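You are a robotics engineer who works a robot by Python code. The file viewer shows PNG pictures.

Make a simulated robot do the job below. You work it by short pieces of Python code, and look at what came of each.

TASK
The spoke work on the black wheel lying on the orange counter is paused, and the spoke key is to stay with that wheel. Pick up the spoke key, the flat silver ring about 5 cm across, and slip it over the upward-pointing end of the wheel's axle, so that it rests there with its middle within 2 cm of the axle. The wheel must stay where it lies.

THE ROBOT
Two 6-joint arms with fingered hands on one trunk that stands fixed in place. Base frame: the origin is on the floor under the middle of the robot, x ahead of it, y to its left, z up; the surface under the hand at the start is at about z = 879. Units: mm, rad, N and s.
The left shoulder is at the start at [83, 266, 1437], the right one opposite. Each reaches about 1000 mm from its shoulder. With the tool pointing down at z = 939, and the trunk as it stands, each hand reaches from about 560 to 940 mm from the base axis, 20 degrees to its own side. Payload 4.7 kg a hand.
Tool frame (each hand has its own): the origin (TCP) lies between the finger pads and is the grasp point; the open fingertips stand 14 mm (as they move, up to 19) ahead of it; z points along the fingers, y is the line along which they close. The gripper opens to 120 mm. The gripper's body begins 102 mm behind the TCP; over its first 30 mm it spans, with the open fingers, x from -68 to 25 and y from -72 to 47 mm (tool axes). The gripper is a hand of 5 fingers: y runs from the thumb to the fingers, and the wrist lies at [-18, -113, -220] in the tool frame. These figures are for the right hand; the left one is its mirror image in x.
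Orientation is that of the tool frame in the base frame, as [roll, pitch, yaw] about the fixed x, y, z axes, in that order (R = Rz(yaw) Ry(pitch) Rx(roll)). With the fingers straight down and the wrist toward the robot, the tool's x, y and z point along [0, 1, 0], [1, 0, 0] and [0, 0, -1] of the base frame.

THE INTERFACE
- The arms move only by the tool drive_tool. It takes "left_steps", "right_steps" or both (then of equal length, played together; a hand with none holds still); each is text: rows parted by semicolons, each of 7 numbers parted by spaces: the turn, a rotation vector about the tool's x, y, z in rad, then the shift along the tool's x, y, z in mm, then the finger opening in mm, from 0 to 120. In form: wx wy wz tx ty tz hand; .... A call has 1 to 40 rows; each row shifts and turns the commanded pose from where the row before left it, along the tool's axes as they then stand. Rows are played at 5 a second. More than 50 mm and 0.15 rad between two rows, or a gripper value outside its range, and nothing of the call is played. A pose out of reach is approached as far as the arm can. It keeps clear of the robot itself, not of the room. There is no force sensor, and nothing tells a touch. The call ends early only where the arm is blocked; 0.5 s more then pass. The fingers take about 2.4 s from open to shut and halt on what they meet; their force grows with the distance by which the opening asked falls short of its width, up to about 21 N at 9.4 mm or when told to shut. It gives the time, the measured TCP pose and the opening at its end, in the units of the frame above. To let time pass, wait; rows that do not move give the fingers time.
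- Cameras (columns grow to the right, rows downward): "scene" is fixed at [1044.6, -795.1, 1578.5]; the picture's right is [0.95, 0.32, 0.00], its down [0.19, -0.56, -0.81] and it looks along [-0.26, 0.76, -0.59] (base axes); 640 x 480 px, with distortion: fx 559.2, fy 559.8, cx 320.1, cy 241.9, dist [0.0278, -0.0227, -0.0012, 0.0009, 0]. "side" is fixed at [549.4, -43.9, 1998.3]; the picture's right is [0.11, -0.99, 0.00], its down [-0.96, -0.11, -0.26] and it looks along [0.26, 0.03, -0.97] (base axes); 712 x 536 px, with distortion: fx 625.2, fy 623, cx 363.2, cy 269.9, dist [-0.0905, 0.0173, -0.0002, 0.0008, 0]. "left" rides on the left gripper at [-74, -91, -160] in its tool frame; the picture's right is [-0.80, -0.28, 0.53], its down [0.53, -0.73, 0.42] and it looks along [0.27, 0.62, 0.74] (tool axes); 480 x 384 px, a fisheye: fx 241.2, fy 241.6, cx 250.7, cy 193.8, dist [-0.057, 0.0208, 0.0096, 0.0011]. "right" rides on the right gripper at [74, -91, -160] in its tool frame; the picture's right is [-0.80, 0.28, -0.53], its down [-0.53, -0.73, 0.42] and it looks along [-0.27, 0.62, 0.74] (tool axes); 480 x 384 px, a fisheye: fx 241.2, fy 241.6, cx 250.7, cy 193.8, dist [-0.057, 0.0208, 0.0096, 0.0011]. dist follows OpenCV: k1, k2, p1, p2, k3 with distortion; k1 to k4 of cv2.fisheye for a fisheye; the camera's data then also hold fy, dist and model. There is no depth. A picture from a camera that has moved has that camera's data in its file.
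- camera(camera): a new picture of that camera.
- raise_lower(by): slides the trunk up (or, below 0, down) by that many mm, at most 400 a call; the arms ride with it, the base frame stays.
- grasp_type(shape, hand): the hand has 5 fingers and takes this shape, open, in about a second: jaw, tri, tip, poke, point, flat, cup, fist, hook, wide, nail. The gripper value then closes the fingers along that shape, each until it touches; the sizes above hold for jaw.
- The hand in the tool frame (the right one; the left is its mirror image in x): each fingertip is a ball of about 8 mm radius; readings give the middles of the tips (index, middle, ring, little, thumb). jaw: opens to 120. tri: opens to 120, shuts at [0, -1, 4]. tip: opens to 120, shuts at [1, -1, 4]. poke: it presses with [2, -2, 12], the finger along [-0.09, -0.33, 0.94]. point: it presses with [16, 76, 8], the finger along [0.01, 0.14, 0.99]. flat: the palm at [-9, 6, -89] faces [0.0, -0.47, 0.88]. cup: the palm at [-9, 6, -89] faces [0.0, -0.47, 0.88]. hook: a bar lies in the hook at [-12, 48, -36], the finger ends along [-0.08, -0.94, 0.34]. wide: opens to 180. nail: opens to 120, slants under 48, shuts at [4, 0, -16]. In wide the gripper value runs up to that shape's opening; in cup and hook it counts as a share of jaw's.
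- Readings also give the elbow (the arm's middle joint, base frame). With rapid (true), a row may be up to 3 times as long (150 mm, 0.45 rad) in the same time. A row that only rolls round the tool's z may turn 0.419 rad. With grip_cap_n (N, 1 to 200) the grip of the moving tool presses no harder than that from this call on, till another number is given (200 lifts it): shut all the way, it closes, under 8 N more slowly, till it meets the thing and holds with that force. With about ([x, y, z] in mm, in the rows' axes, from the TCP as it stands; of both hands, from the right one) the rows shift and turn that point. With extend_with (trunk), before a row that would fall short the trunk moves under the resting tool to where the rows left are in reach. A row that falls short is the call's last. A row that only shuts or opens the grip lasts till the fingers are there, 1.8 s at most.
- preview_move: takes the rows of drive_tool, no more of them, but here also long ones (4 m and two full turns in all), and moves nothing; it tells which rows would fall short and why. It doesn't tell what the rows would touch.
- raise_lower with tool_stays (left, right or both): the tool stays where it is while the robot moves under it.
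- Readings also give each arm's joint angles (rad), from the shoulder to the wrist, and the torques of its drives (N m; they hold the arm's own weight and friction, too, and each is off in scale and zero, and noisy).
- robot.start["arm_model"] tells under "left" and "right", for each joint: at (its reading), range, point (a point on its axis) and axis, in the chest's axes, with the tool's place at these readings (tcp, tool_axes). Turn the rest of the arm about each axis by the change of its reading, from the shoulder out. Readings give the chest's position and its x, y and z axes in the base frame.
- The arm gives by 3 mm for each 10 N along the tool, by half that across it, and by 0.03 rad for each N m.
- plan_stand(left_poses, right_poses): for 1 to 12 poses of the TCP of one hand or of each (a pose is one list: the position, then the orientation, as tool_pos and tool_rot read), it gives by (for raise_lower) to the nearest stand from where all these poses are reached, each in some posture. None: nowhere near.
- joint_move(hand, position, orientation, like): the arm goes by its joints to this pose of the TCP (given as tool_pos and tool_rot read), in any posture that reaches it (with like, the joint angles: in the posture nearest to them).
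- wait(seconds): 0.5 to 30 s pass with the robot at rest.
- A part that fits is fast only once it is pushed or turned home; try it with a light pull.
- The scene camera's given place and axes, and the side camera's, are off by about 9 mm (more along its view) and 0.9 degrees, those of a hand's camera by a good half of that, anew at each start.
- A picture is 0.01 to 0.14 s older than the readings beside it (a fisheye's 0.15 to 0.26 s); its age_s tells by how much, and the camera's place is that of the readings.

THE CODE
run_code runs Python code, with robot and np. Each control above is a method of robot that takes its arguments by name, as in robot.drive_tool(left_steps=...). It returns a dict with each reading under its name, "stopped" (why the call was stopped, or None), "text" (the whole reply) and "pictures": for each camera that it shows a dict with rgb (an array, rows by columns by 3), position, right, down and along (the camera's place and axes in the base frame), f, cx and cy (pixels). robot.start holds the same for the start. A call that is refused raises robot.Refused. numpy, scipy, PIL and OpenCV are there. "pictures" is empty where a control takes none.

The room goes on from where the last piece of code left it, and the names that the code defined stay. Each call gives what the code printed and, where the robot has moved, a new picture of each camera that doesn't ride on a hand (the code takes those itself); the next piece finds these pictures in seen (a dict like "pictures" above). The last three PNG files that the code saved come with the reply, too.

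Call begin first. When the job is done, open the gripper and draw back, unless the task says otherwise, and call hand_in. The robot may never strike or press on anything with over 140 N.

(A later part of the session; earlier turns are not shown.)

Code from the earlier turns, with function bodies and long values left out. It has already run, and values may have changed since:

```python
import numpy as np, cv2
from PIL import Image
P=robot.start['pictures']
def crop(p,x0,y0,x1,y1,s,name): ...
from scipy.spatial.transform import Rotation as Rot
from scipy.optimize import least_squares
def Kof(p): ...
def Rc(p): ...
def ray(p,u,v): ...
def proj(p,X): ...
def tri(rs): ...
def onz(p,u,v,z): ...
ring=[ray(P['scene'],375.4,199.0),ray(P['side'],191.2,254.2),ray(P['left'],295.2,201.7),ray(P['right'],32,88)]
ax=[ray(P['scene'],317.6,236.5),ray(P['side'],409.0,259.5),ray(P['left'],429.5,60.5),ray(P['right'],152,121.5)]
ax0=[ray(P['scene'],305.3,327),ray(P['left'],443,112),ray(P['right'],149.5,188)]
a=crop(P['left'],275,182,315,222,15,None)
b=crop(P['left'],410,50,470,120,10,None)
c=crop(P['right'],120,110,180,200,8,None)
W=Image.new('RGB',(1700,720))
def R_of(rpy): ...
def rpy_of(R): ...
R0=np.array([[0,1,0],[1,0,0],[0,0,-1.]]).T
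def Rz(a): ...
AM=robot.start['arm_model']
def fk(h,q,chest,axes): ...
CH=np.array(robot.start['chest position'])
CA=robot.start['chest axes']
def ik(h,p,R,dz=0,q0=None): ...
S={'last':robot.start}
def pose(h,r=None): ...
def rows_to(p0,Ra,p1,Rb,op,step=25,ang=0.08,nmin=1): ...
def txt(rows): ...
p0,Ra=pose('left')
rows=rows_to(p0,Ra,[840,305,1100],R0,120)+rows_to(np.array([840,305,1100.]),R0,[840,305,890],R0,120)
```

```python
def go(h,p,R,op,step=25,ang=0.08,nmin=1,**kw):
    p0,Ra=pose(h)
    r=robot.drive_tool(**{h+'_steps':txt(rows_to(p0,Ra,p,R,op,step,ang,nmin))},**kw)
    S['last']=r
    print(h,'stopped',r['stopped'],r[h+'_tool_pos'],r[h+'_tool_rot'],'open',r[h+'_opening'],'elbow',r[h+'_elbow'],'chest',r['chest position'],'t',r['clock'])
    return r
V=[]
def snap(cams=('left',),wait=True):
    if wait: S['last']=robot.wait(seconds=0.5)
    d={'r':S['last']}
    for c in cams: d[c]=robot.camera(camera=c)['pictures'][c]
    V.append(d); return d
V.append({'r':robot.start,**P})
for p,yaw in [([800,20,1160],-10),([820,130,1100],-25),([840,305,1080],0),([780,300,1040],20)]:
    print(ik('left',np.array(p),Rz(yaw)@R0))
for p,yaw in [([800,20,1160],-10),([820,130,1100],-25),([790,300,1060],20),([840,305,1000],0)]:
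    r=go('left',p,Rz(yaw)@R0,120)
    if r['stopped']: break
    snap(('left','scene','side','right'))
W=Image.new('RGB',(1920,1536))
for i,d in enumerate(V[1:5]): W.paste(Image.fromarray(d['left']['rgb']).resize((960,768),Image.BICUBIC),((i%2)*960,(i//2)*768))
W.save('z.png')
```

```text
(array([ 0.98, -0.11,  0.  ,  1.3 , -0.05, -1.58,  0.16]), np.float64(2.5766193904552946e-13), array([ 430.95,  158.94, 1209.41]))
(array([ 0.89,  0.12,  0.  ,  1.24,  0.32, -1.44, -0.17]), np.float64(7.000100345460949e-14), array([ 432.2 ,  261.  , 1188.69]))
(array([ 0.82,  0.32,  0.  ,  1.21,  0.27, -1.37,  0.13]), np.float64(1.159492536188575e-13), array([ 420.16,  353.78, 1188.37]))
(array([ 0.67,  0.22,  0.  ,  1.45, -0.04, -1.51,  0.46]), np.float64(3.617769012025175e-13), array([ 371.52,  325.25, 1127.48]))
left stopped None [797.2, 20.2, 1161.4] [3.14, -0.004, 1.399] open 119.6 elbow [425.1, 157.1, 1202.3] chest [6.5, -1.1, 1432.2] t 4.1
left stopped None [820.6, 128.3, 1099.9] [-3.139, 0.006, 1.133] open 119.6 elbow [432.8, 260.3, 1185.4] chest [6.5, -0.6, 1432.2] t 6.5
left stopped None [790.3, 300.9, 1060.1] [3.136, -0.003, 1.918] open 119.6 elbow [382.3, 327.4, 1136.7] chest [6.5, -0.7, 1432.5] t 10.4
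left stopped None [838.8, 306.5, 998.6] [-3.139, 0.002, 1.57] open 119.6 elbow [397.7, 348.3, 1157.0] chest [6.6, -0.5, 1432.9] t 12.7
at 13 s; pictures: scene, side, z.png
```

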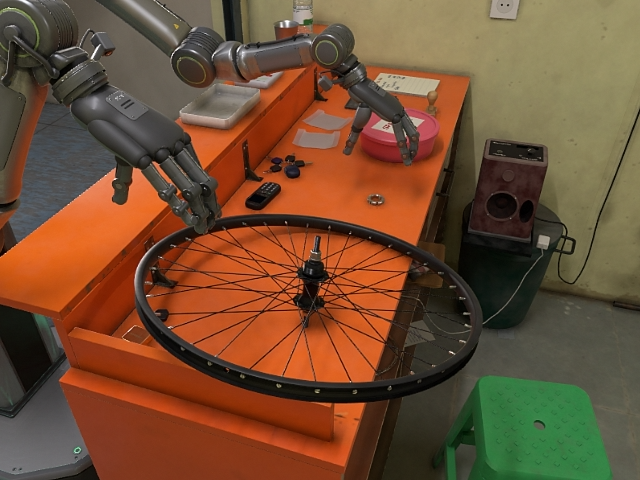

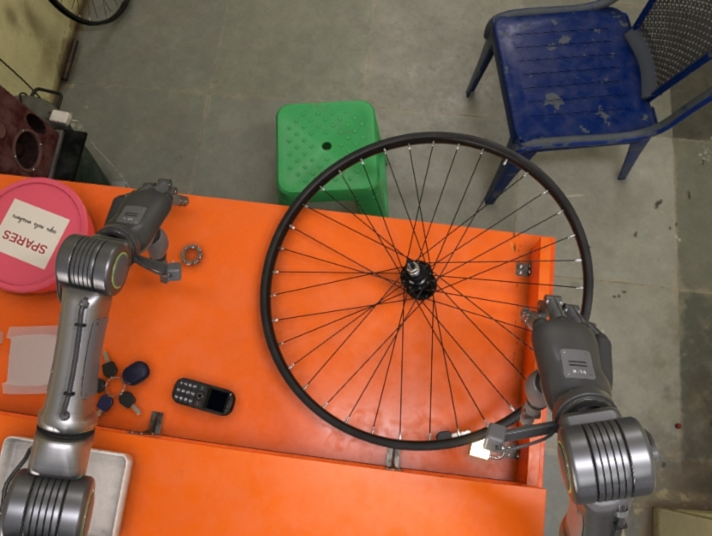

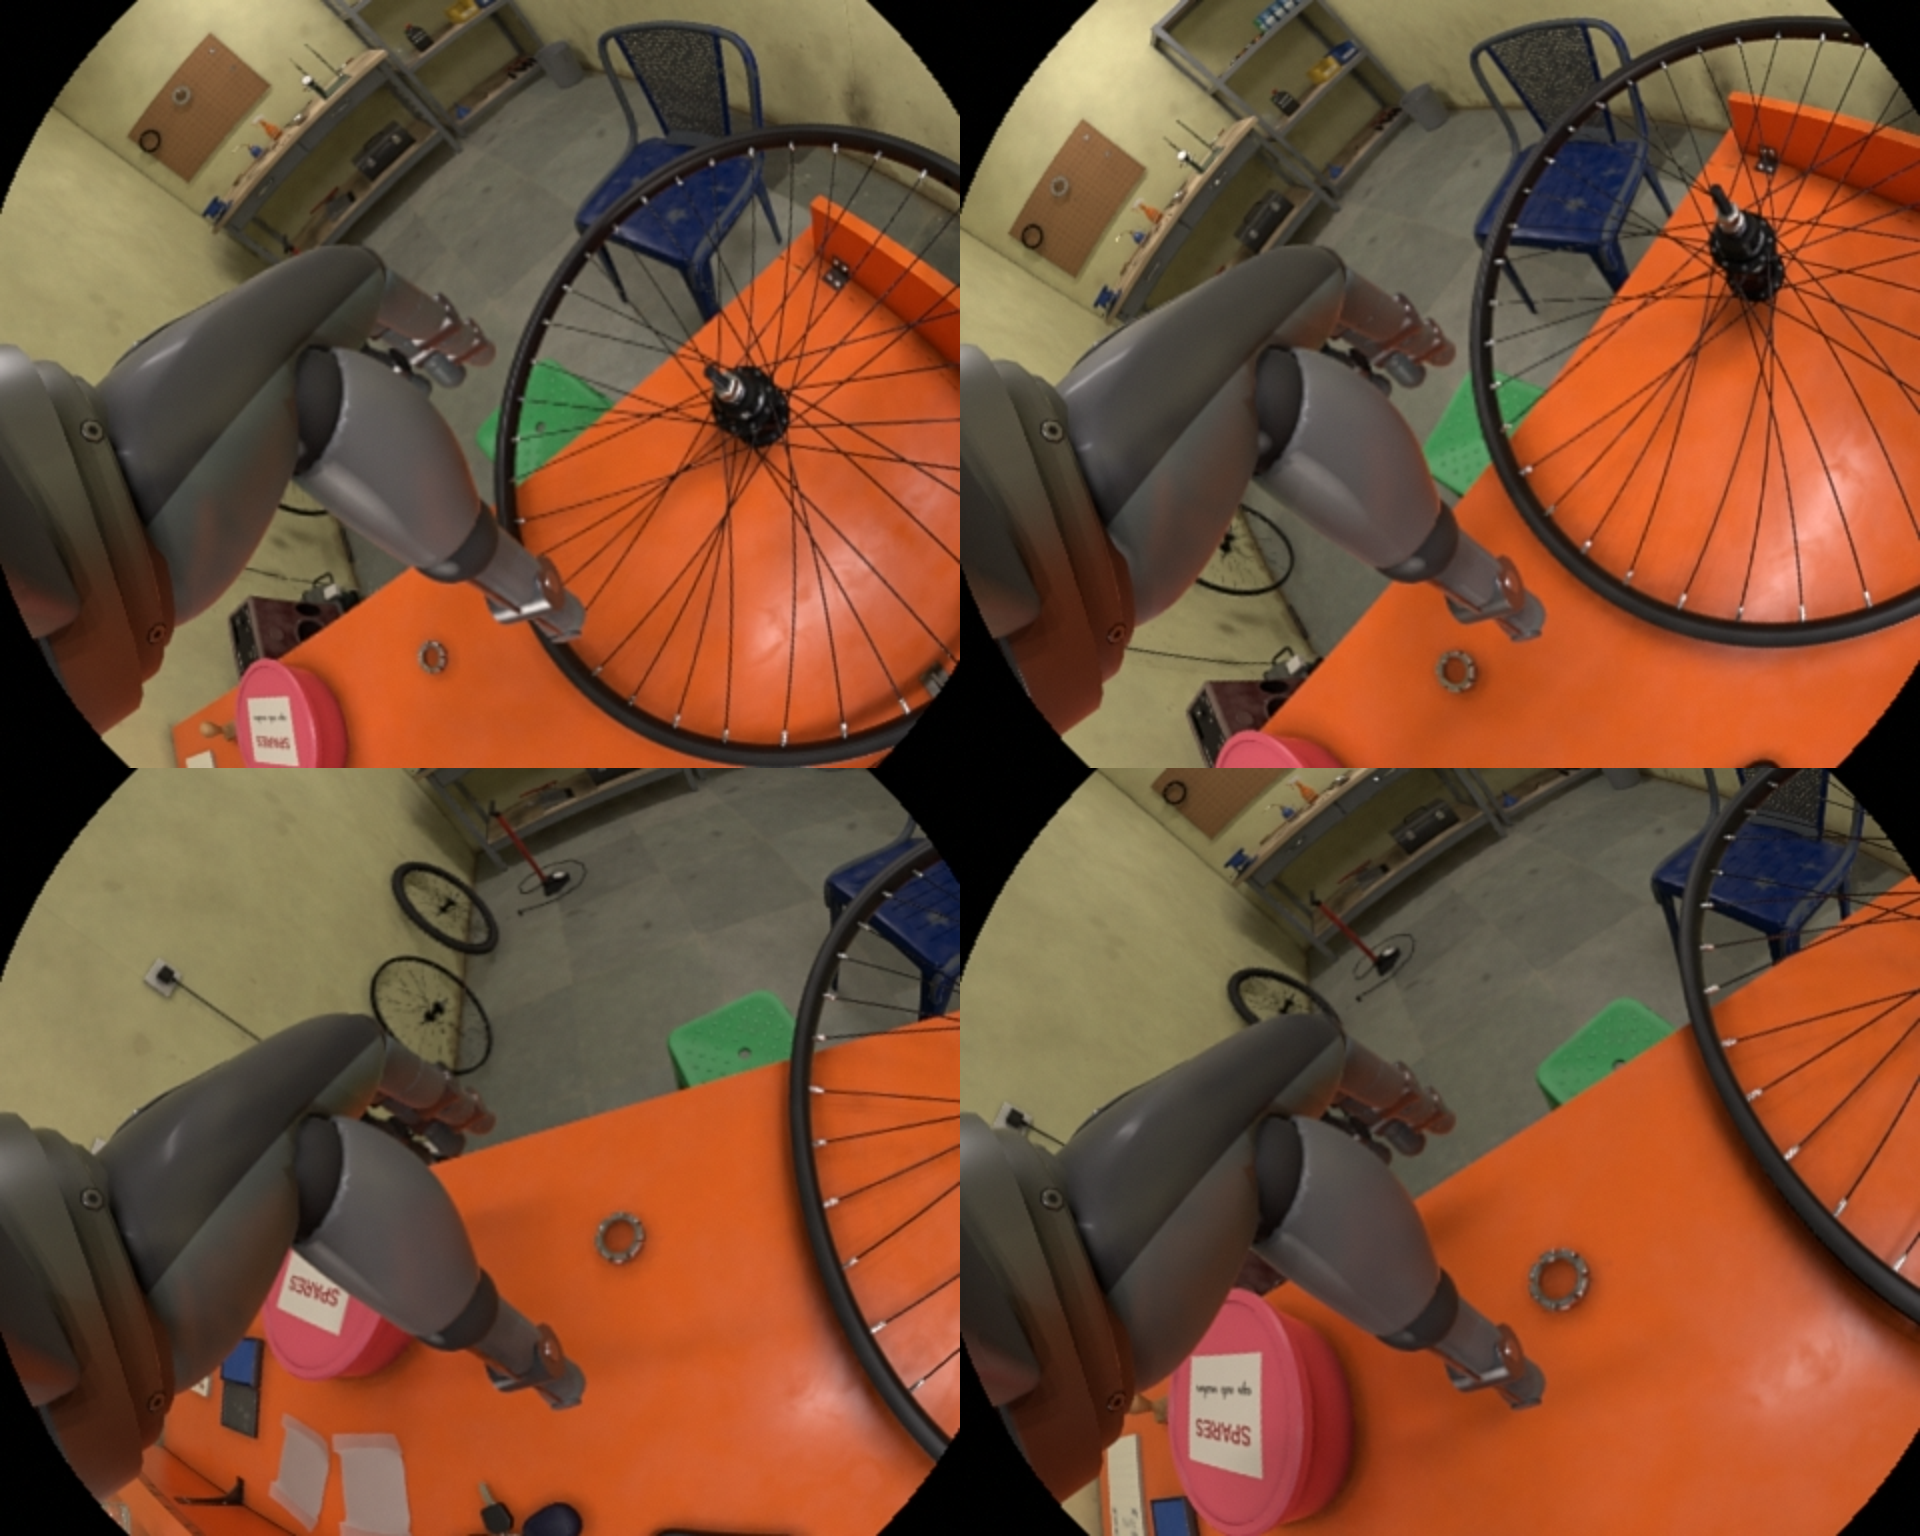

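```python
def ringfit(p,u,v,rad):
    s=8; x0=int(u-rad);y0=int(v-rad);n=int(2*rad)+1
    im=cv2.resize(p['rgb'][y0:y0+n,x0:x0+n],None,fx=s,fy=s,interpolation=cv2.INTER_CUBIC).astype(float)
    sat=(im[...,0]-im[...,2])/(im[...,0]+im[...,2]+1)
    bg=np.median(np.r_[sat[0],sat[-1],sat[:,0],sat[:,-1]]); lo=np.percentile(sat,8)
    m=(sat<(bg+lo)/2).astype(np.uint8)
    m=cv2.morphologyEx(m,cv2.MORPH_CLOSE,np.ones((9,9),np.uint8))
    cs,hh=cv2.findContours(m,cv2.RETR_CCOMP,cv2.CHAIN_APPROX_NONE)
    cs=sorted(cs,key=cv2.contourArea,reverse=True)[:2]
    out=[]
    for c in cs:
        if len(c)<6: continue
        e=cv2.fitEllipse(c); out.append(((e[0][0]+.5)/s-.5+x0,(e[0][1]+.5)/s-.5+y0,e[1][0]/s,e[1][1]/s))
    return np.array(out),[(c[:,0]+.5)/s-.5+[x0,y0] for c in cs]
RO={}
for k,uv,rad in [((0,'left'),(295,201.5),14),((1,'left'),(215.8,327.8),14),((2,'left'),(247.5,335.5),16),((3,'left'),(309.8,234.8),19),((4,'left'),(298.8,255.8),22),((0,'side'),(191.2,254.2),17),((0,'scene'),(375.4,199),14),((0,'right'),(32,88),12)]:
    e,c=ringfit(V[k[0]][k[1]],*uv,rad); RO[k]=(e,c); print(k,e.tolist())
# nipples
def blobs(p):
    g=p['rgb'].astype(np.float32).min(axis=2)
    d=cv2.GaussianBlur(g,(0,0),0.9)-cv2.GaussianBlur(g,(0,0),3)
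    mx=(d==cv2.dilate(d,np.ones((5,5))))&(d>12)
    ys,xs=np.nonzero(mx);out=[]
    for x,y in zip(xs,ys):
        if x<3 or y<3 or x>g.shape[1]-4 or y>g.shape[0]-4: continue
        w=np.clip(d[y-2:y+3,x-2:x+3]-0.3*d[y,x],0,None); gy,gx=np.mgrid[-2:3,-2:3]
        out.append((x+(w*gx).sum()/w.sum(),y+(w*gy).sum()/w.sum()))
    return np.array(out)
W=Image.new('RGB',(1800,1200))
for i,(k,box) in enumerate([((1,'left'),(340,170,400,230)),((2,'left'),(360,85,420,145)),((0,'left'),(410,52,470,112)),((0,'right'),(120,112,180,172)),((0,'side'),(388,245,448,305)),((0,'scene'),(285,228,345,288))]):
    W.paste(crop(V[k[0]][k[1]],*box,10,None),((i%3)*600,(i//3)*600))
W.save('z.png')
```

```text
(0, 'left') [[294.77464866638184, 200.99019050598145, 16.121112823486328, 17.99471092224121], [294.64935302734375, 200.67086505889893, 8.166593551635742, 9.812250137329102]]
(1, 'left') [[215.15633487701416, 327.96350955963135, 14.288822174072266, 16.766529083251953], [215.00392055511475, 328.37066555023193, 6.938412666320801, 8.936529159545898]]
(2, 'left') [[247.27732276916504, 335.11936378479004, 19.659883499145508, 21.076539993286133], [246.82072639465332, 334.94560623168945, 10.853748321533203, 12.996254920959473]]
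(3, 'left') [[309.23895835876465, 234.11185455322266, 23.44672203063965, 25.93818473815918], [308.96452140808105, 233.70210647583008, 14.290894508361816, 16.70998764038086]]
(4, 'left') [[298.7202835083008, 255.19414710998535, 28.47652816772461, 31.568002700805664], [298.4103088378906, 255.09177207946777, 18.187559127807617, 20.794111251831055]]
(0, 'side') [[190.85766410827637, 254.2022819519043, 20.411514282226562, 22.148399353027344], [190.818941116333, 254.04591178894043, 12.058545112609863, 13.49291706085205]]
(0, 'scene') [[375.31770515441895, 198.4984188079834, 10.911225318908691, 18.28648567199707], [374.7616147994995, 198.02280044555664, 4.702081203460693, 8.442904472351074]]
(0, 'right') [[31.520126342773438, 87.0251817703247, 11.420614242553711, 15.373841285705566], [31.69950580596924, 86.67913722991943, 2.907867431640625, 6.440386772155762]]
at 13 s; pictures: z.png
```

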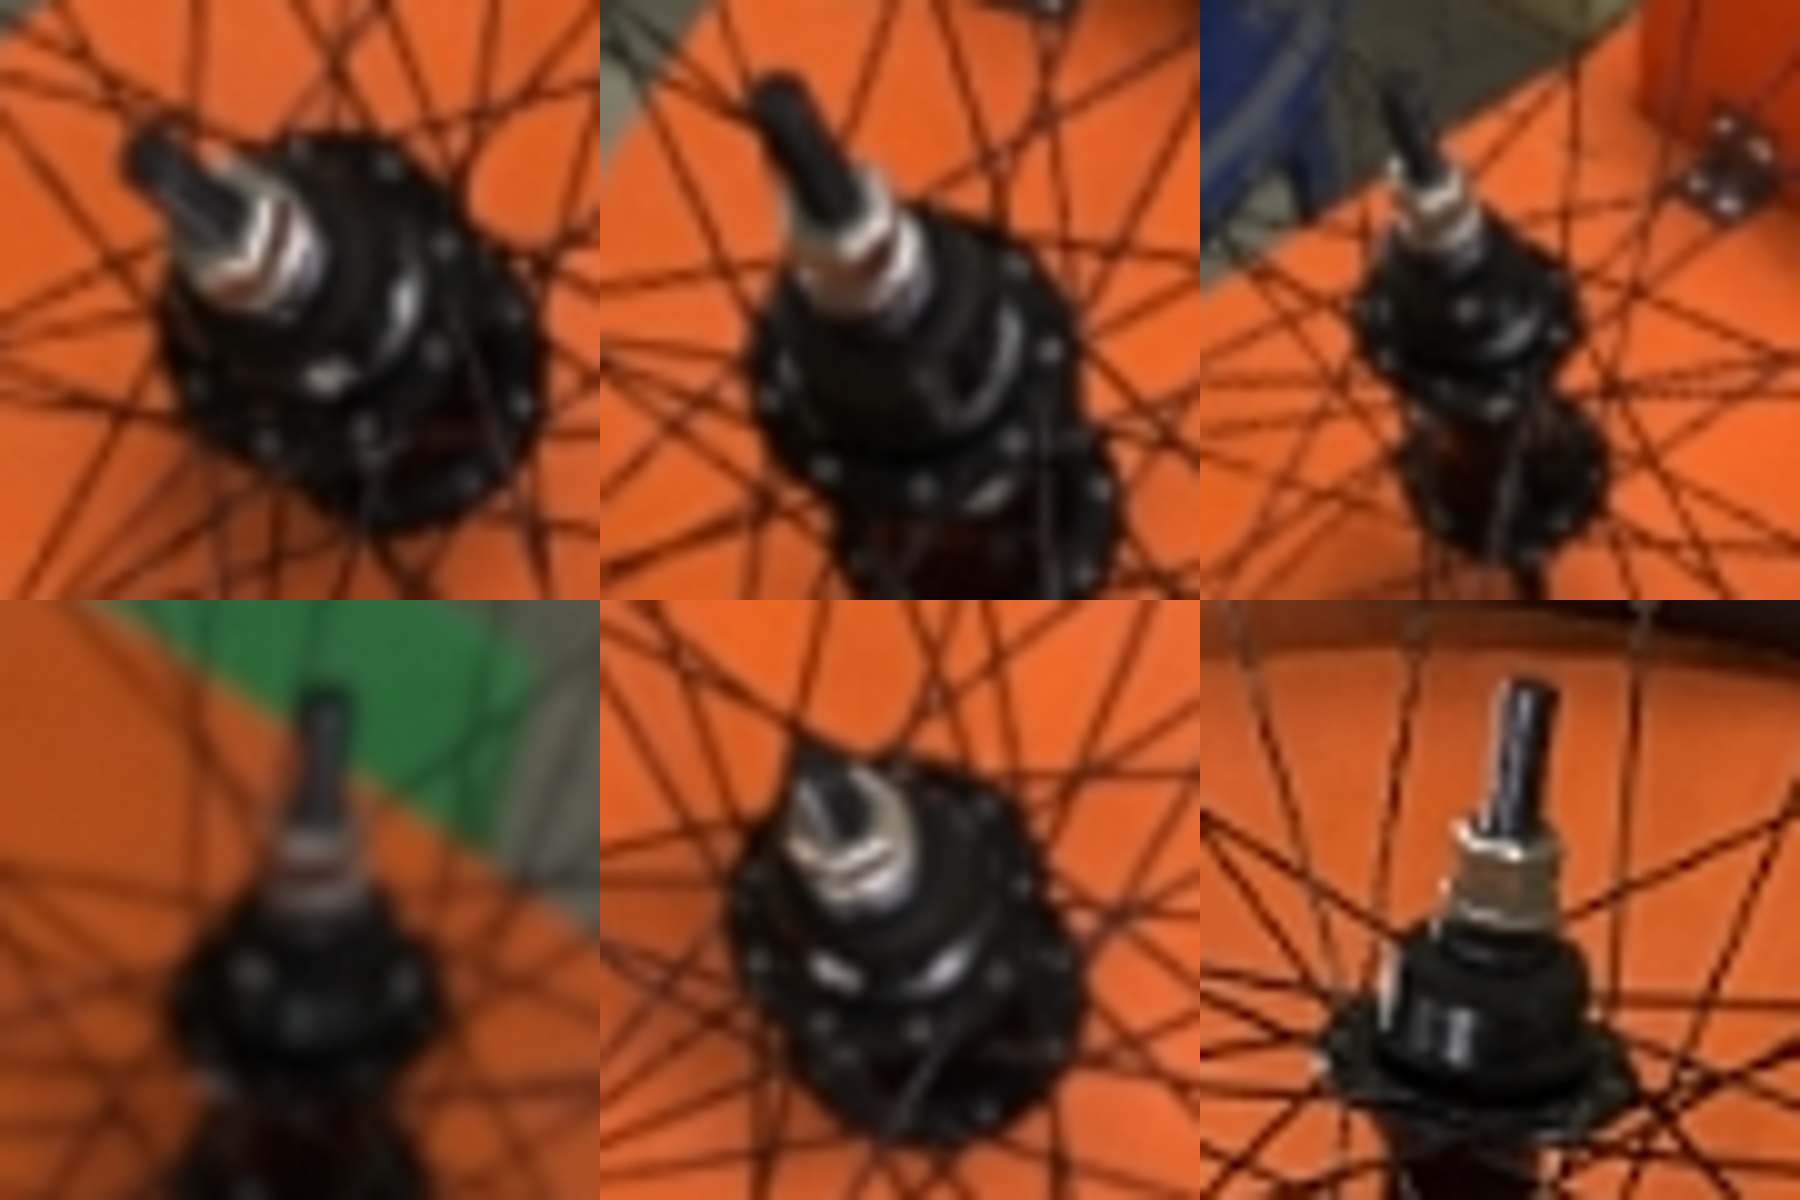

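```python
OBS={}
OBS['ring']={k:tuple(e[0][0,:2]*.5+e[0][1,:2]*.5) for k,e in RO.items()}
OBS['tip']={(1,'left'):(355,184.8),(2,'left'):(377.5,94.2),(0,'left'):(429.2,60.7),(0,'right'):(152.1,121.2),(0,'side'):(409.3,260.7),(0,'scene'):(317.8,236.5)}
OBS['nut']={(1,'left'):(362.3,191.7),(2,'left'):(383.3,105.2),(0,'left'):(432.2,69.5),(0,'right'):(151.3,134),(0,'side'):(411.7,266.5),(0,'scene'):(315.5,250.5)}
OBS['stool']={(1,'left'):(270,213.3),(3,'left'):(372,142.3),(4,'left'):(329.5,147.3),(0,'side'):(326.3,145.5),(0,'scene'):(539.3,424.3)}
OBS['brk']={(1,'left'):(418.7,136.5),(2,'left'):(403,79.7),(0,'left'):(462.5,68),(0,'side'):(523.2,269),(0,'right'):(227.5,205.5)}
# SIFT among left views
mask=np.ones((384,480),np.uint8)*255
cv2.fillPoly(mask,[np.array([(0,160),(60,165),(160,115),(200,118),(255,165),(250,200),(245,245),(300,295),(295,330),(240,320),(150,255),(95,320),(60,384),(0,384)])],0)
yy,xx=np.mgrid[:384,:480]; mask[np.hypot(xx-250.7,yy-193.8)>255]=0
sift=cv2.SIFT_create(contrastThreshold=0.02)
def feats(p):
    g=cv2.resize(cv2.cvtColor(p['rgb'],cv2.COLOR_RGB2GRAY),None,fx=2,fy=2,interpolation=cv2.INTER_CUBIC)
    k,d=sift.detectAndCompute(g,cv2.resize(mask,None,fx=2,fy=2,interpolation=cv2.INTER_NEAREST))
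    return (np.array([x.pt for x in k])-.25+.5)/2-.5,d
FE=[feats(V[i]['left']) for i in range(5)]
PAIRS=[]
for i in range(5):
    for j in range(i+1,5):
        ms=cv2.BFMatcher().knnMatch(FE[i][1],FE[j][1],k=2);n=0
        for a,b in ms:
            if a.distance<0.7*b.distance:
                u=FE[i][0][a.queryIdx];v=FE[j][0][a.trainIdx]
                o1,d1=ray(V[i]['left'],*u);o2,d2=ray(V[j]['left'],*v)
                t=o2-o1;t/=np.linalg.norm(t)
                e=abs(t@np.cross(d1,d2))/np.sqrt(np.linalg.norm(np.cross(t,d1))**2+np.linalg.norm(np.cross(t,d2))**2)
                if e<0.02: PAIRS.append((i,j,Rc(V[i]['left']).T@d1,Rc(V[j]['left']).T@d2));n+=1
        print(i,j,n,end=' | ')
CAMS=['left','right','scene','side']
def corr(p,dl,dv=None):
    R=Rc(p); q=dict(p)
    if dv is not None: dl=dl+dv
    R2=R@Rot.from_rotvec(dl[:3]).as_matrix(); q['position']=np.array(p['position'])+R@dl[3:]
    q['right'],q['down'],q['along']=R2.T; return q
def ba(OBS,PAIRS,x0=None):
    names=list(OBS); nv=len(V)
    X0=np.array([tri([ray(V[i][c],*uv) for (i,c),uv in OBS[n].items()])[0] for n in names])
    sig=np.array([[.006]*3+[4]*3,[.006]*3+[4]*3,[.012]*3+[7]*3,[.012]*3+[7]*3])
    sv=np.array([.0015]*3+[.6]*3)
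    by={}
    for a,n in enumerate(names):
        for k,uv in OBS[n].items(): by.setdefault(k,[]).append((a,*uv))
    by={k:np.array(v) for k,v in by.items()}
    pi=np.array([p[0] for p in PAIRS]);pj=np.array([p[1] for p in PAIRS]);D1=np.array([p[2] for p in PAIRS]);D2=np.array([p[3] for p in PAIRS])
    def un(x): return x[:24].reshape(4,6)*sig,x[24:24+6*nv].reshape(nv,6)*sv,x[24+6*nv:].reshape(-1,3)
    def f(x,det=False):
        D,DV,X=un(x);res=[];dd={}
        L=[corr(V[i]['left'],D[0],DV[i]) for i in range(nv)]
        for (i,c),a in by.items():
            q=L[i] if c=='left' else corr(V[i][c],D[CAMS.index(c)])
            e=proj(q,X[a[:,0].astype(int)])-a[:,1:]; dd[(i,c)]=e; res.append(e.ravel()/.5)
        Rs=np.array([Rc(q) for q in L]);os_=np.array([q['position'] for q in L])
        d1=np.einsum('nij,nj->ni',Rs[pi],D1);d2=np.einsum('nij,nj->ni',Rs[pj],D2);t=os_[pj]-os_[pi];t/=np.linalg.norm(t,axis=1)[:,None]
        e=(t*np.cross(d1,d2)).sum(1)/np.sqrt((np.cross(t,d1)**2).sum(1)+(np.cross(t,d2)**2).sum(1))*241
        if det: return dd,e
        res.append(e/.5); r=np.concatenate(res); r=np.sign(r)*np.sqrt(2*2*np.log1p(r*r/4)*1.0)
        return np.r_[r,x[:24+6*nv]]
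    s=least_squares(f,np.r_[np.zeros(24+6*nv),X0.ravel()],x_scale='jac',max_nfev=60)
    D,DV,X=un(s.x);dd,e=f(s.x,True)
    C=np.linalg.pinv(s.jac.T@s.jac); sd=np.sqrt(np.diag(C))
    print('\nrms',{k:round(float(np.sqrt((v**2).mean())),2) for k,v in dd.items()},'epi med',np.median(abs(e)))
    print('D',np.c_[np.degrees(D[:,:3]),D[:,3:]],'sd',(sd[:24].reshape(4,6)*sig*np.array([57.3]*3+[1]*3)))
    return D,DV,dict(zip(names,X)),dict(zip(names,sd[24+6*nv:].reshape(-1,3)))
D,DV,X,SD=ba(OBS,PAIRS)
for n in X: print(n,X[n],SD[n])
```

```text
0 1 63 | 0 2 89 | 0 3 49 | 0 4 106 | 1 2 153 | 1 3 16 | 1 4 71 | 2 3 15 | 2 4 56 | 3 4 56 | 
rms {(0, 'left'): 0.28, (1, 'left'): 0.24, (2, 'left'): 0.31, (3, 'left'): 0.31, (4, 'left'): 0.27, (0, 'side'): 0.08, (0, 'scene'): 0.16, (0, 'right'): 0.26} epi med 0.15002915403671035
D [[-0.14  0.17  0.37 -2.13  8.12 -5.59]
 [-0.2   0.44 -0.06  3.66  4.66  1.06]
 [-0.07  1.35  0.71  1.06  5.11 -1.65]
 [ 0.1   0.19  0.21  4.28  0.18 -0.04]] sd [[0.12 0.12 0.13 1.81 1.71 2.36]
 [0.26 0.22 0.18 2.28 2.49 2.74]
 [0.24 0.22 0.21 3.93 4.64 6.26]
 [0.18 0.18 0.18 3.46 3.42 3.88]]
ring [845.33 305.89 880.88] [1.99 1.77 3.7 ]
tip [ 828.61  -94.59 1042.91] [1.77 1.52 3.02]
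nut [ 826.29 -100.8  1017.7 ] [1.78 1.52 3.07]
stool [1305.74  129.53  445.74] [4.08 2.65 6.13]
brk [ 880.54 -313.67  886.51] [2.47 2.43 4.29]
at 13 s; pictures: none, as the robot has not moved
```

```python
def grip(h,op,n=1,**kw):
    r=robot.drive_tool(**{h+'_steps':txt([[0]*6+[op]]*n)},**kw);S['last']=r
    return r
FT=[]
ims=[]
for sh in ['tri','nail','tip']:
    r=robot.grasp_type(shape=sh,hand='left');S['last']=r
    for op in (65,54,44,36):
        r=grip('left',op,2); print(sh,op,r['left_opening'],r['left_fingertips'],r['left_tool_pos'])
        if op==44:
            S['last']=r=robot.wait(seconds=.5)
            p=robot.camera(camera='left')['pictures']['left']; sc=robot.camera(camera='scene')['pictures']['scene']; FT.append((sh,r,p,sc))
def draw(p,pts,box,s,rad=None,col=(0,255,0)):
    im=np.array(crop(p,*box,s,None))
    for X_ in pts:
        u=proj(p,X_)[0]; c=((u-box[:2]+.5)*s).astype(int)
        cv2.circle(im,tuple(map(int,c)),2,col,-1)
        if rad: cv2.circle(im,tuple(map(int,c)),int(s*p['f']*rad/np.linalg.norm(X_-p['position'])),col,1)
    return Image.fromarray(im)
def tipsW(r,h='left'):
    p,R=pose(h,r); return np.array(r[h+'_fingertips'])@R.T+p
W=Image.new('RGB',(1800,1200))
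for i,(sh,r,p,sc) in enumerate(FT):
    W.paste(draw(corr(p,D[0]),tipsW(r),(200,160,350,310),4,8),(i*600,0))
    W.paste(draw(corr(sc,D[2]),tipsW(r),(330,95,430,195),6,8),(i*600,600))
W.save('z.png')
```

```text
tri 65 66.0 [[-10.2, 40.3, 4.6], [9.8, 42.5, 4.4], [30.9, -7.7, -66.0], [42.7, -9.7, -73.9], [0.1, -42.1, 3.4]] [838.8, 306.6, 998.6]
tri 54 53.5 [[-10.3, 35.5, 4.6], [10.9, 35.8, 5.0], [30.9, -7.7, -66.0], [42.7, -9.7, -73.9], [-0.1, -36.6, 4.0]] [838.8, 306.6, 998.6]
tri 44 44.5 [[-10.1, 30.3, 5.2], [10.3, 30.5, 5.1], [30.8, -8.3, -65.4], [43.1, -10.0, -72.4], [0.2, -31.8, 2.9]] [838.8, 306.5, 998.6]
tri 36 35.8 [[-9.5, 26.8, 5.0], [9.4, 26.6, 4.4], [30.8, -8.3, -65.4], [43.1, -10.0, -72.4], [0.8, -27.8, 4.0]] [838.8, 306.6, 998.6]
nail 65 68.6 [[-1.3, 30.3, -1.2], [9.8, -4.3, -64.1], [30.1, -8.6, -72.1], [43.0, -7.7, -78.7], [-1.7, -33.6, 2.6]] [838.8, 306.6, 998.6]
nail 54 54.0 [[-1.6, 34.8, -9.8], [10.1, -3.9, -56.1], [29.8, -8.2, -65.4], [43.8, -10.1, -74.4], [-0.6, -36.2, -10.9]] [838.8, 306.6, 998.6]
nail 44 43.1 [[-2.0, 29.9, -15.0], [10.9, -3.7, -55.2], [30.2, -8.6, -65.3], [44.7, -10.2, -72.7], [-2.4, -31.0, -16.5]] [838.8, 306.6, 998.6]
nail 36 36.3 [[-2.4, 26.9, -14.9], [10.4, -4.0, -56.0], [30.8, -8.5, -65.9], [42.8, -10.0, -72.4], [-1.6, -28.0, -17.1]] [838.8, 306.6, 998.6]
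tip 65 64.9 [[-0.2, 39.5, 4.5], [10.0, -4.3, -56.3], [30.8, -8.5, -65.9], [42.8, -10.0, -72.4], [0.0, -41.8, 3.7]] [838.8, 306.6, 998.6]
tip 54 52.3 [[-0.4, 34.5, 5.7], [10.0, -4.3, -56.3], [29.4, -9.0, -64.8], [42.8, -10.0, -72.4], [0.3, -36.7, 3.8]] [838.8, 306.5, 998.6]
tip 44 45.9 [[0.4, 30.4, 5.6], [10.0, -4.3, -56.3], [30.2, -8.8, -65.7], [43.4, -9.4, -72.7], [0.0, -31.2, 3.3]] [838.8, 306.6, 998.6]
tip 36 36.6 [[-0.2, 25.0, 4.6], [9.3, -5.7, -56.0], [29.5, -8.3, -66.3], [43.0, -10.0, -72.0], [-0.2, -26.8, 3.3]] [838.8, 306.6, 998.6]
at 34 s; pictures: scene, side, z.png
```

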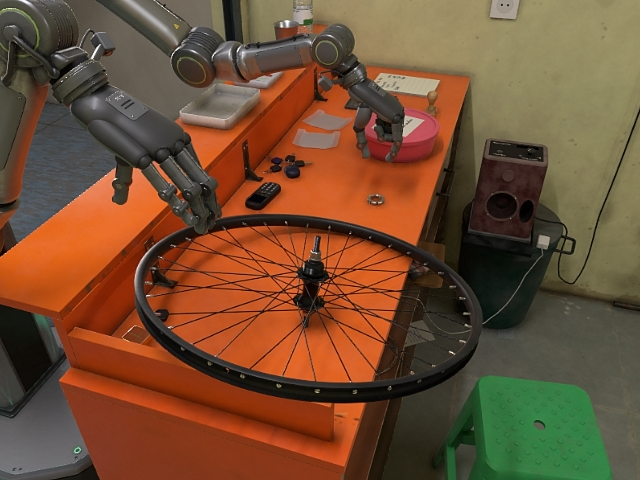

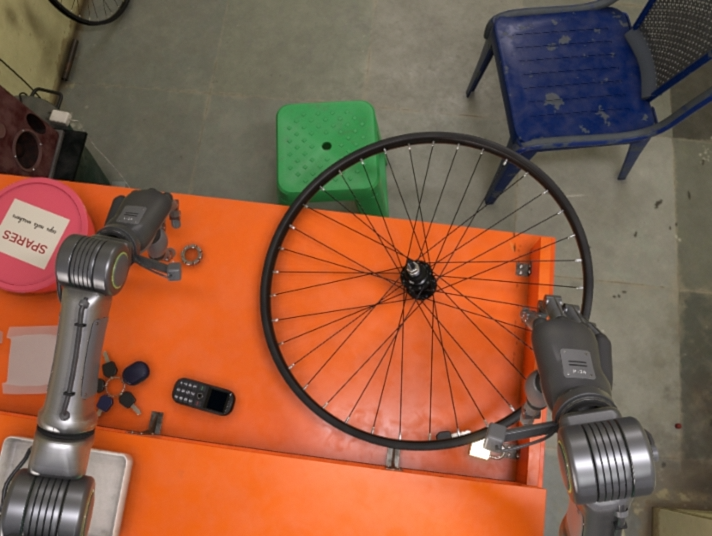

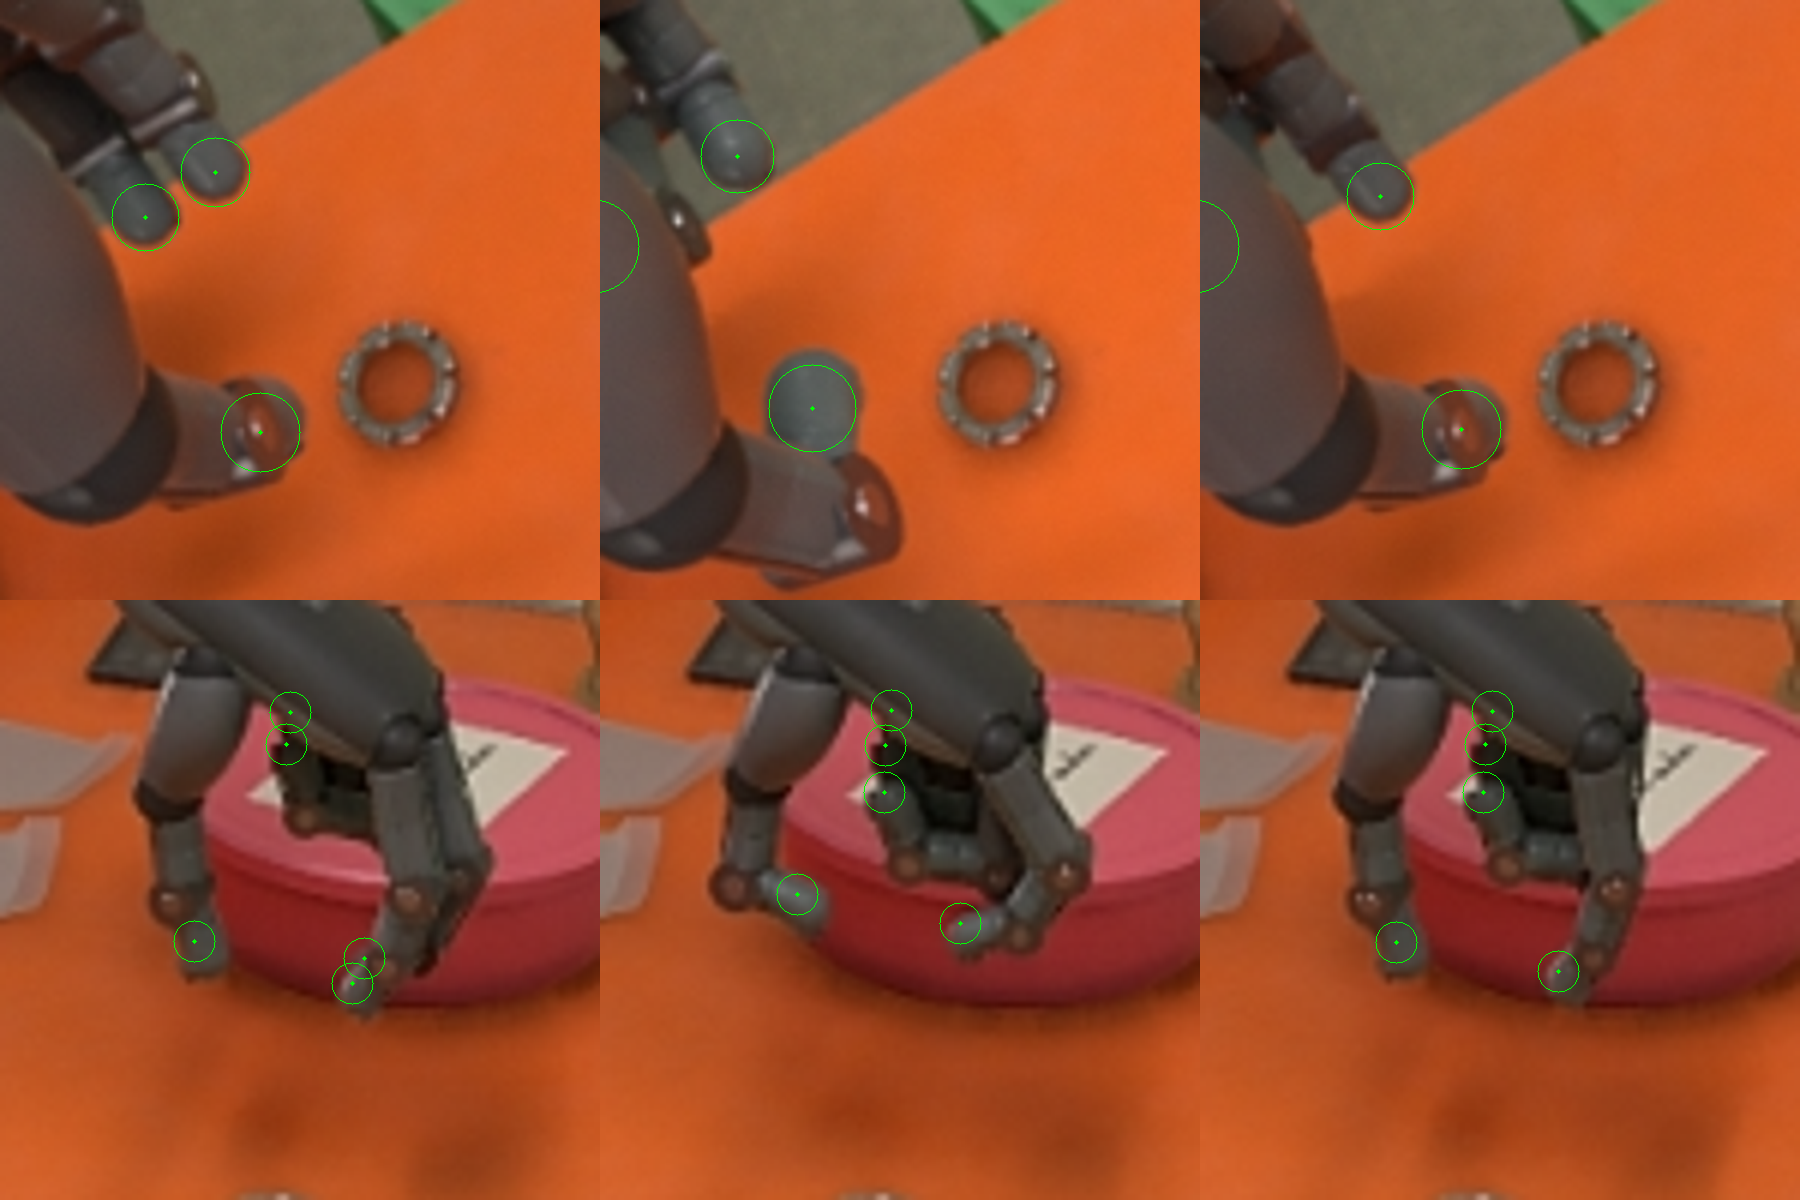

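```python
S['last']=robot.grasp_type(shape='tri',hand='left')
def Rx(a): return Rot.from_euler('x',a,degrees=True).as_matrix()
def Ry(a): return Rot.from_euler('y',a,degrees=True).as_matrix()
print(ik('left',np.array([800,330,965]),Ry(-8)@Rx(22)@R0), (Ry(-8)@Rx(22)@R0)[:,2])
print(ik('left',np.array([845,306,935]),R0))
go('left',[845,306,985],Rx(20)@R0,64)
snap(('left','scene','side'))
go('left',[845,306,935],R0,64)
snap(('left','scene','side'))
W=Image.new('RGB',(1920,768))
for i,d in enumerate(V[-2:]): W.paste(Image.fromarray(d['left']['rgb']).resize((960,768),Image.BICUBIC),((i%2)*960,0))
W.save('z.png')
```

```text
(array([ 0.58,  0.14,  0.  ,  1.3 , -0.28, -1.11,  0.07]), np.float64(2.756158382165083e-11), array([ 338.67,  301.99, 1096.78])) [ 0.13  0.37 -0.92]
(array([ 0.77,  0.26,  0.  ,  0.89,  0.23, -1.  ,  0.06]), np.float64(2.3976047916778153e-13), array([ 404.06,  331.97, 1162.26]))
left stopped None [846.2, 304.9, 987.8] [-3.14, -0.348, 1.571] open 64.1 elbow [404.2, 288.7, 1154.3] chest [6.8, -0.7, 1432.9] t 36.6
left stopped None [844.6, 306.7, 934.4] [3.139, 0.0, 1.576] open 63.9 elbow [396.9, 335.4, 1157.3] chest [6.7, -0.6, 1432.9] t 38.7
at 39 s; pictures: scene, side, z.png
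```

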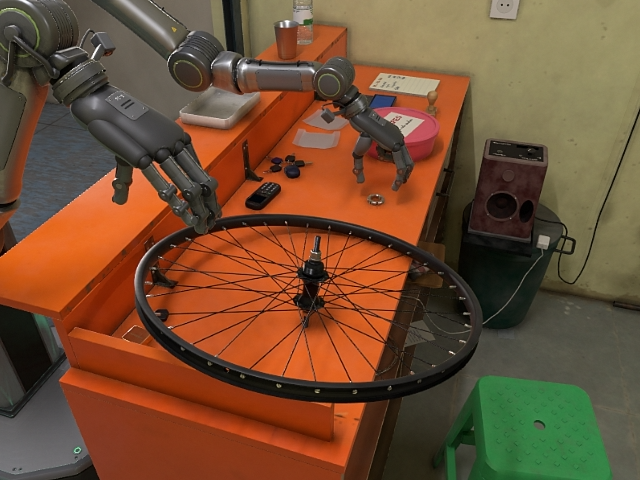

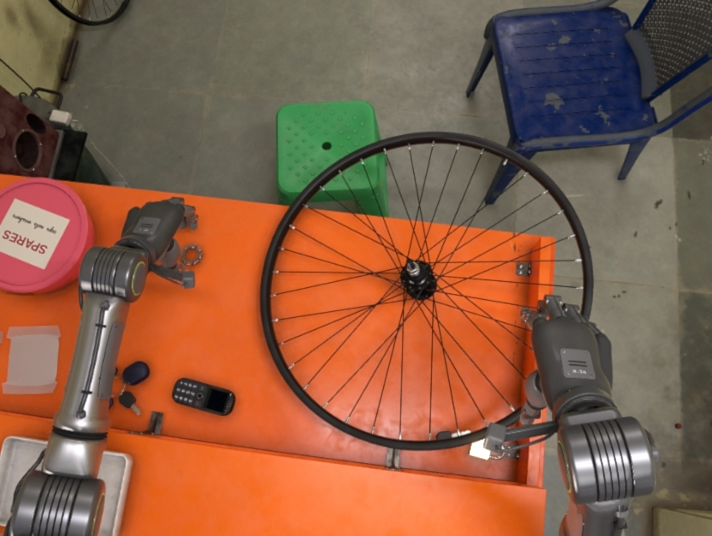

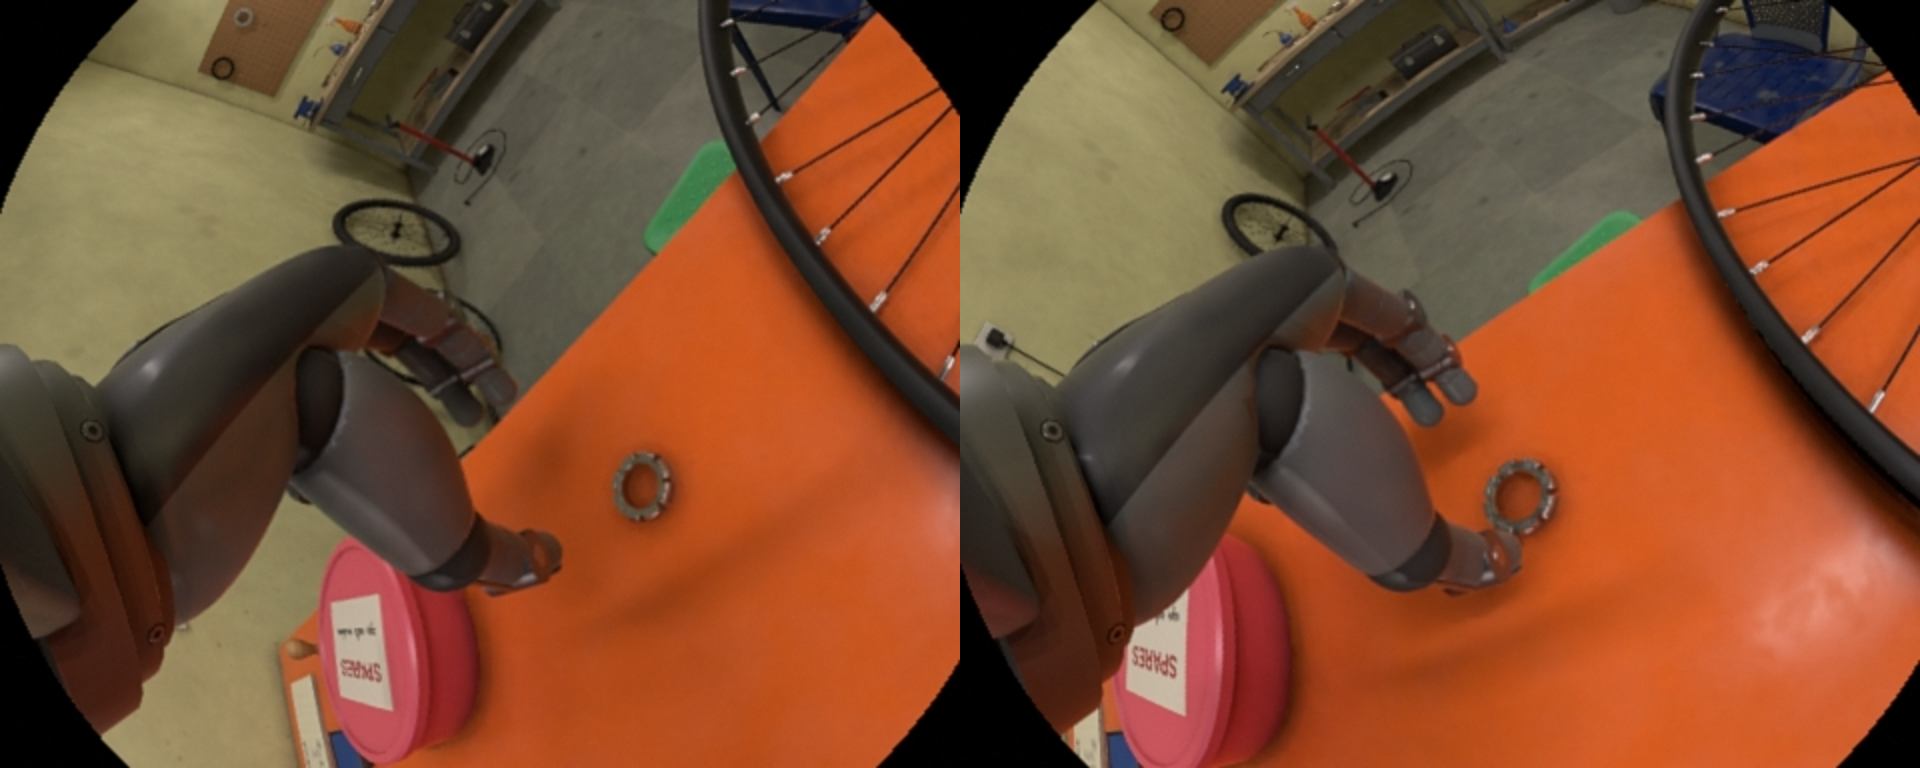

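```python
e,c=ringfit(V[5]['left'],321.3,243,23);RO[(5,'left')]=(e,c);print(e)
e,c=ringfit(V[6]['left'],280,248,23);RO[(6,'left')]=(e,c);print(e)
OBS['ring'][(5,'left')]=tuple(RO[(5,'left')][0][:,:2].mean(0))
OBS['ring'][(6,'left')]=tuple(RO[(6,'left')][0][1,:2]+[.2,.1])
def addpairs(j,iis):
    while len(FE)<=j: FE.append(feats(V[len(FE)]['left']))
    for i in iis:
        for a,b in cv2.BFMatcher().knnMatch(FE[i][1],FE[j][1],k=2):
            if a.distance<0.7*b.distance:
                u=FE[i][0][a.queryIdx];v=FE[j][0][a.trainIdx]
                o1,d1=ray(V[i]['left'],*u);o2,d2=ray(V[j]['left'],*v)
                t=o2-o1;t/=np.linalg.norm(t)
                e=abs(t@np.cross(d1,d2))/np.sqrt(np.linalg.norm(np.cross(t,d1))**2+np.linalg.norm(np.cross(t,d2))**2)
                if e<0.02: PAIRS.append((i,j,Rc(V[i]['left']).T@d1,Rc(V[j]['left']).T@d2))
addpairs(5,range(5));addpairs(6,range(6))
KN=[]
def L(u,v): return (200+u/4-.5,160+v/4-.5)
for fi,ti,uv in [(0,0,L(216,169)),(0,1,L(146,214)),(1,0,L(138,154)),(1,4,L(213,398)),(2,0,L(180,193))]:
    KN.append(('left',FT[fi][2],tipsW(FT[fi][1])[ti],uv,1.2))
for fi,ti,uv in [(1,4,(363.8,145.8)),(1,0,(390.8,150.8)),(2,4,(363.7,153.7)),(2,0,(390.5,159))]:
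    KN.append(('scene',FT[fi][3],tipsW(FT[fi][1])[ti],uv,1.0))
import inspect
def ba2(OBS,PAIRS,KN):
    names=list(OBS); nv=len(V)
    X0=np.array([tri([ray(V[i][c],*uv) for (i,c),uv in OBS[n].items()])[0] for n in names])
    sig=np.array([[.006]*3+[5]*3,[.006]*3+[5]*3,[.012]*3+[7]*3,[.012]*3+[7]*3])
    sv=np.array([.0015]*3+[.6]*3)
    by={}
    for a,n in enumerate(names):
        for k,uv in OBS[n].items(): by.setdefault(k,[]).append((a,*uv))
    by={k:np.array(v) for k,v in by.items()}
    pi=np.array([p[0] for p in PAIRS]);pj=np.array([p[1] for p in PAIRS]);D1=np.array([p[2] for p in PAIRS]);D2=np.array([p[3] for p in PAIRS])
    def un(x): return x[:24].reshape(4,6)*sig,x[24:24+6*nv].reshape(nv,6)*sv,x[24+6*nv:].reshape(-1,3)
    def f(x,det=False):
        D,DV,X=un(x);res=[];dd={}
        L=[corr(V[i]['left'],D[0],DV[i]) for i in range(nv)]
        for (i,c),a in by.items():
            q=L[i] if c=='left' else corr(V[i][c],D[CAMS.index(c)])
            e=proj(q,X[a[:,0].astype(int)])-a[:,1:]; dd[(i,c)]=e; res.append(e.ravel()/.5)
        for n,(c,p,Xk,uv,s_) in enumerate(KN):
            e=proj(corr(p,D[CAMS.index(c)]),Xk)[0]-uv; dd[n]=e; res.append(e/s_)
        Rs=np.array([Rc(q) for q in L]);os_=np.array([q['position'] for q in L])
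        d1=np.einsum('nij,nj->ni',Rs[pi],D1);d2=np.einsum('nij,nj->ni',Rs[pj],D2);t=os_[pj]-os_[pi];t/=np.linalg.norm(t,axis=1)[:,None]
        e=(t*np.cross(d1,d2)).sum(1)/np.sqrt((np.cross(t,d1)**2).sum(1)+(np.cross(t,d2)**2).sum(1))*241
        if det: return dd,e
        res.append(e/.5); r=np.concatenate(res); r=np.sign(r)*np.sqrt(4*np.log1p(r*r/4))
        return np.r_[r,x[:24+6*nv]]
    s=least_squares(f,np.r_[np.zeros(24+6*nv),X0.ravel()],x_scale='jac',max_nfev=60)
    D,DV,X=un(s.x);dd,e=f(s.x,True)
    C=np.linalg.pinv(s.jac.T@s.jac); sd=np.sqrt(np.diag(C))
    print('\nrms',{k:round(float(np.sqrt((v**2).mean())),2) for k,v in dd.items()},'epi med',np.median(abs(e)))
    print('D',np.c_[np.degrees(D[:,:3]),D[:,3:]])
    return D,DV,dict(zip(names,X)),dict(zip(names,sd[24+6*nv:].reshape(-1,3)))
D,DV,X,SD=ba2(OBS,PAIRS,KN)
for n in X: print(n,X[n],SD[n])
def C_(i,c='left'): return corr(V[i][c],D[CAMS.index(c)],DV[i] if c=='left' and i<len(DV) else None)
for k in [(3,'left'),(4,'left'),(5,'left'),(6,'left')]:
    for c in RO[k][1]:
        pts=np.array([onz(C_(*k),*u,X['ring'][2]) for u in c[::3]])[:,:2].astype(np.float32)
        print(k,np.round(np.hstack(cv2.fitEllipse(pts)),1))
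W=Image.new('RGB',(1500,750))
W.paste(crop(V[5]['left'],296,218,346,268,15,None),(0,0));W.paste(crop(V[6]['left'],255,223,305,273,15,None),(750,0));W.save('z.png')
```

```text
[[320.31 242.56  28.95  34.42]
 [319.7  242.73  17.58  22.6 ]]
[[278.8  249.2   33.22  42.26]
 [278.64 247.72  22.27  26.05]]

rms {(0, 'left'): 0.26, (1, 'left'): 0.26, (2, 'left'): 0.26, (3, 'left'): 0.24, (4, 'left'): 0.26, (0, 'side'): 0.09, (0, 'scene'): 0.14, (0, 'right'): 0.28, (5, 'left'): 0.13, (6, 'left'): 0.1, 0: 0.07, 1: 0.08, 2: 0.21, 3: 0.44, 4: 0.1, 5: 0.12, 6: 0.22, 7: 0.1, 8: 0.37} epi med 0.15596015961040244
D [[-0.15  0.15  0.39 -2.1   8.71 -8.95]
 [-0.11  0.32  0.01  4.23  5.88 -1.35]
 [ 0.17  1.22  0.69  0.73  6.11 -3.7 ]
 [ 0.09  0.14  0.19  4.67  1.87 -0.85]]
ring [841.78 304.94 885.86] [0.91 0.93 1.53]
tip [ 825.9  -94.2 1045.4] [1.13 1.01 1.45]
nut [ 823.58 -100.38 1020.25] [1.14 1.02 1.51]
stool [1300.96  129.94  451.28] [3.02 1.87 4.17]
brk [ 877.61 -312.48  889.51] [1.93 2.04 2.93]
(3, 'left') [842.3 305.4  39.6  41.3 110.8]
(3, 'left') [842.9 305.6  24.9  25.9  66.7]
(4, 'left') [842.2 305.1  39.5  40.3  97.4]
(4, 'left') [842.3 305.3  25.6  26.1  40.8]
(5, 'left') [842.1 305.4  39.6  41.2 146.1]
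(5, 'left') [842.1 305.8  25.   26.1  58.2]
(6, 'left') [840.9 305.8  38.6  43.1  54.9]
(6, 'left') [842.1 305.2  26.1  26.5  63.9]
at 39 s; pictures: z.png
```

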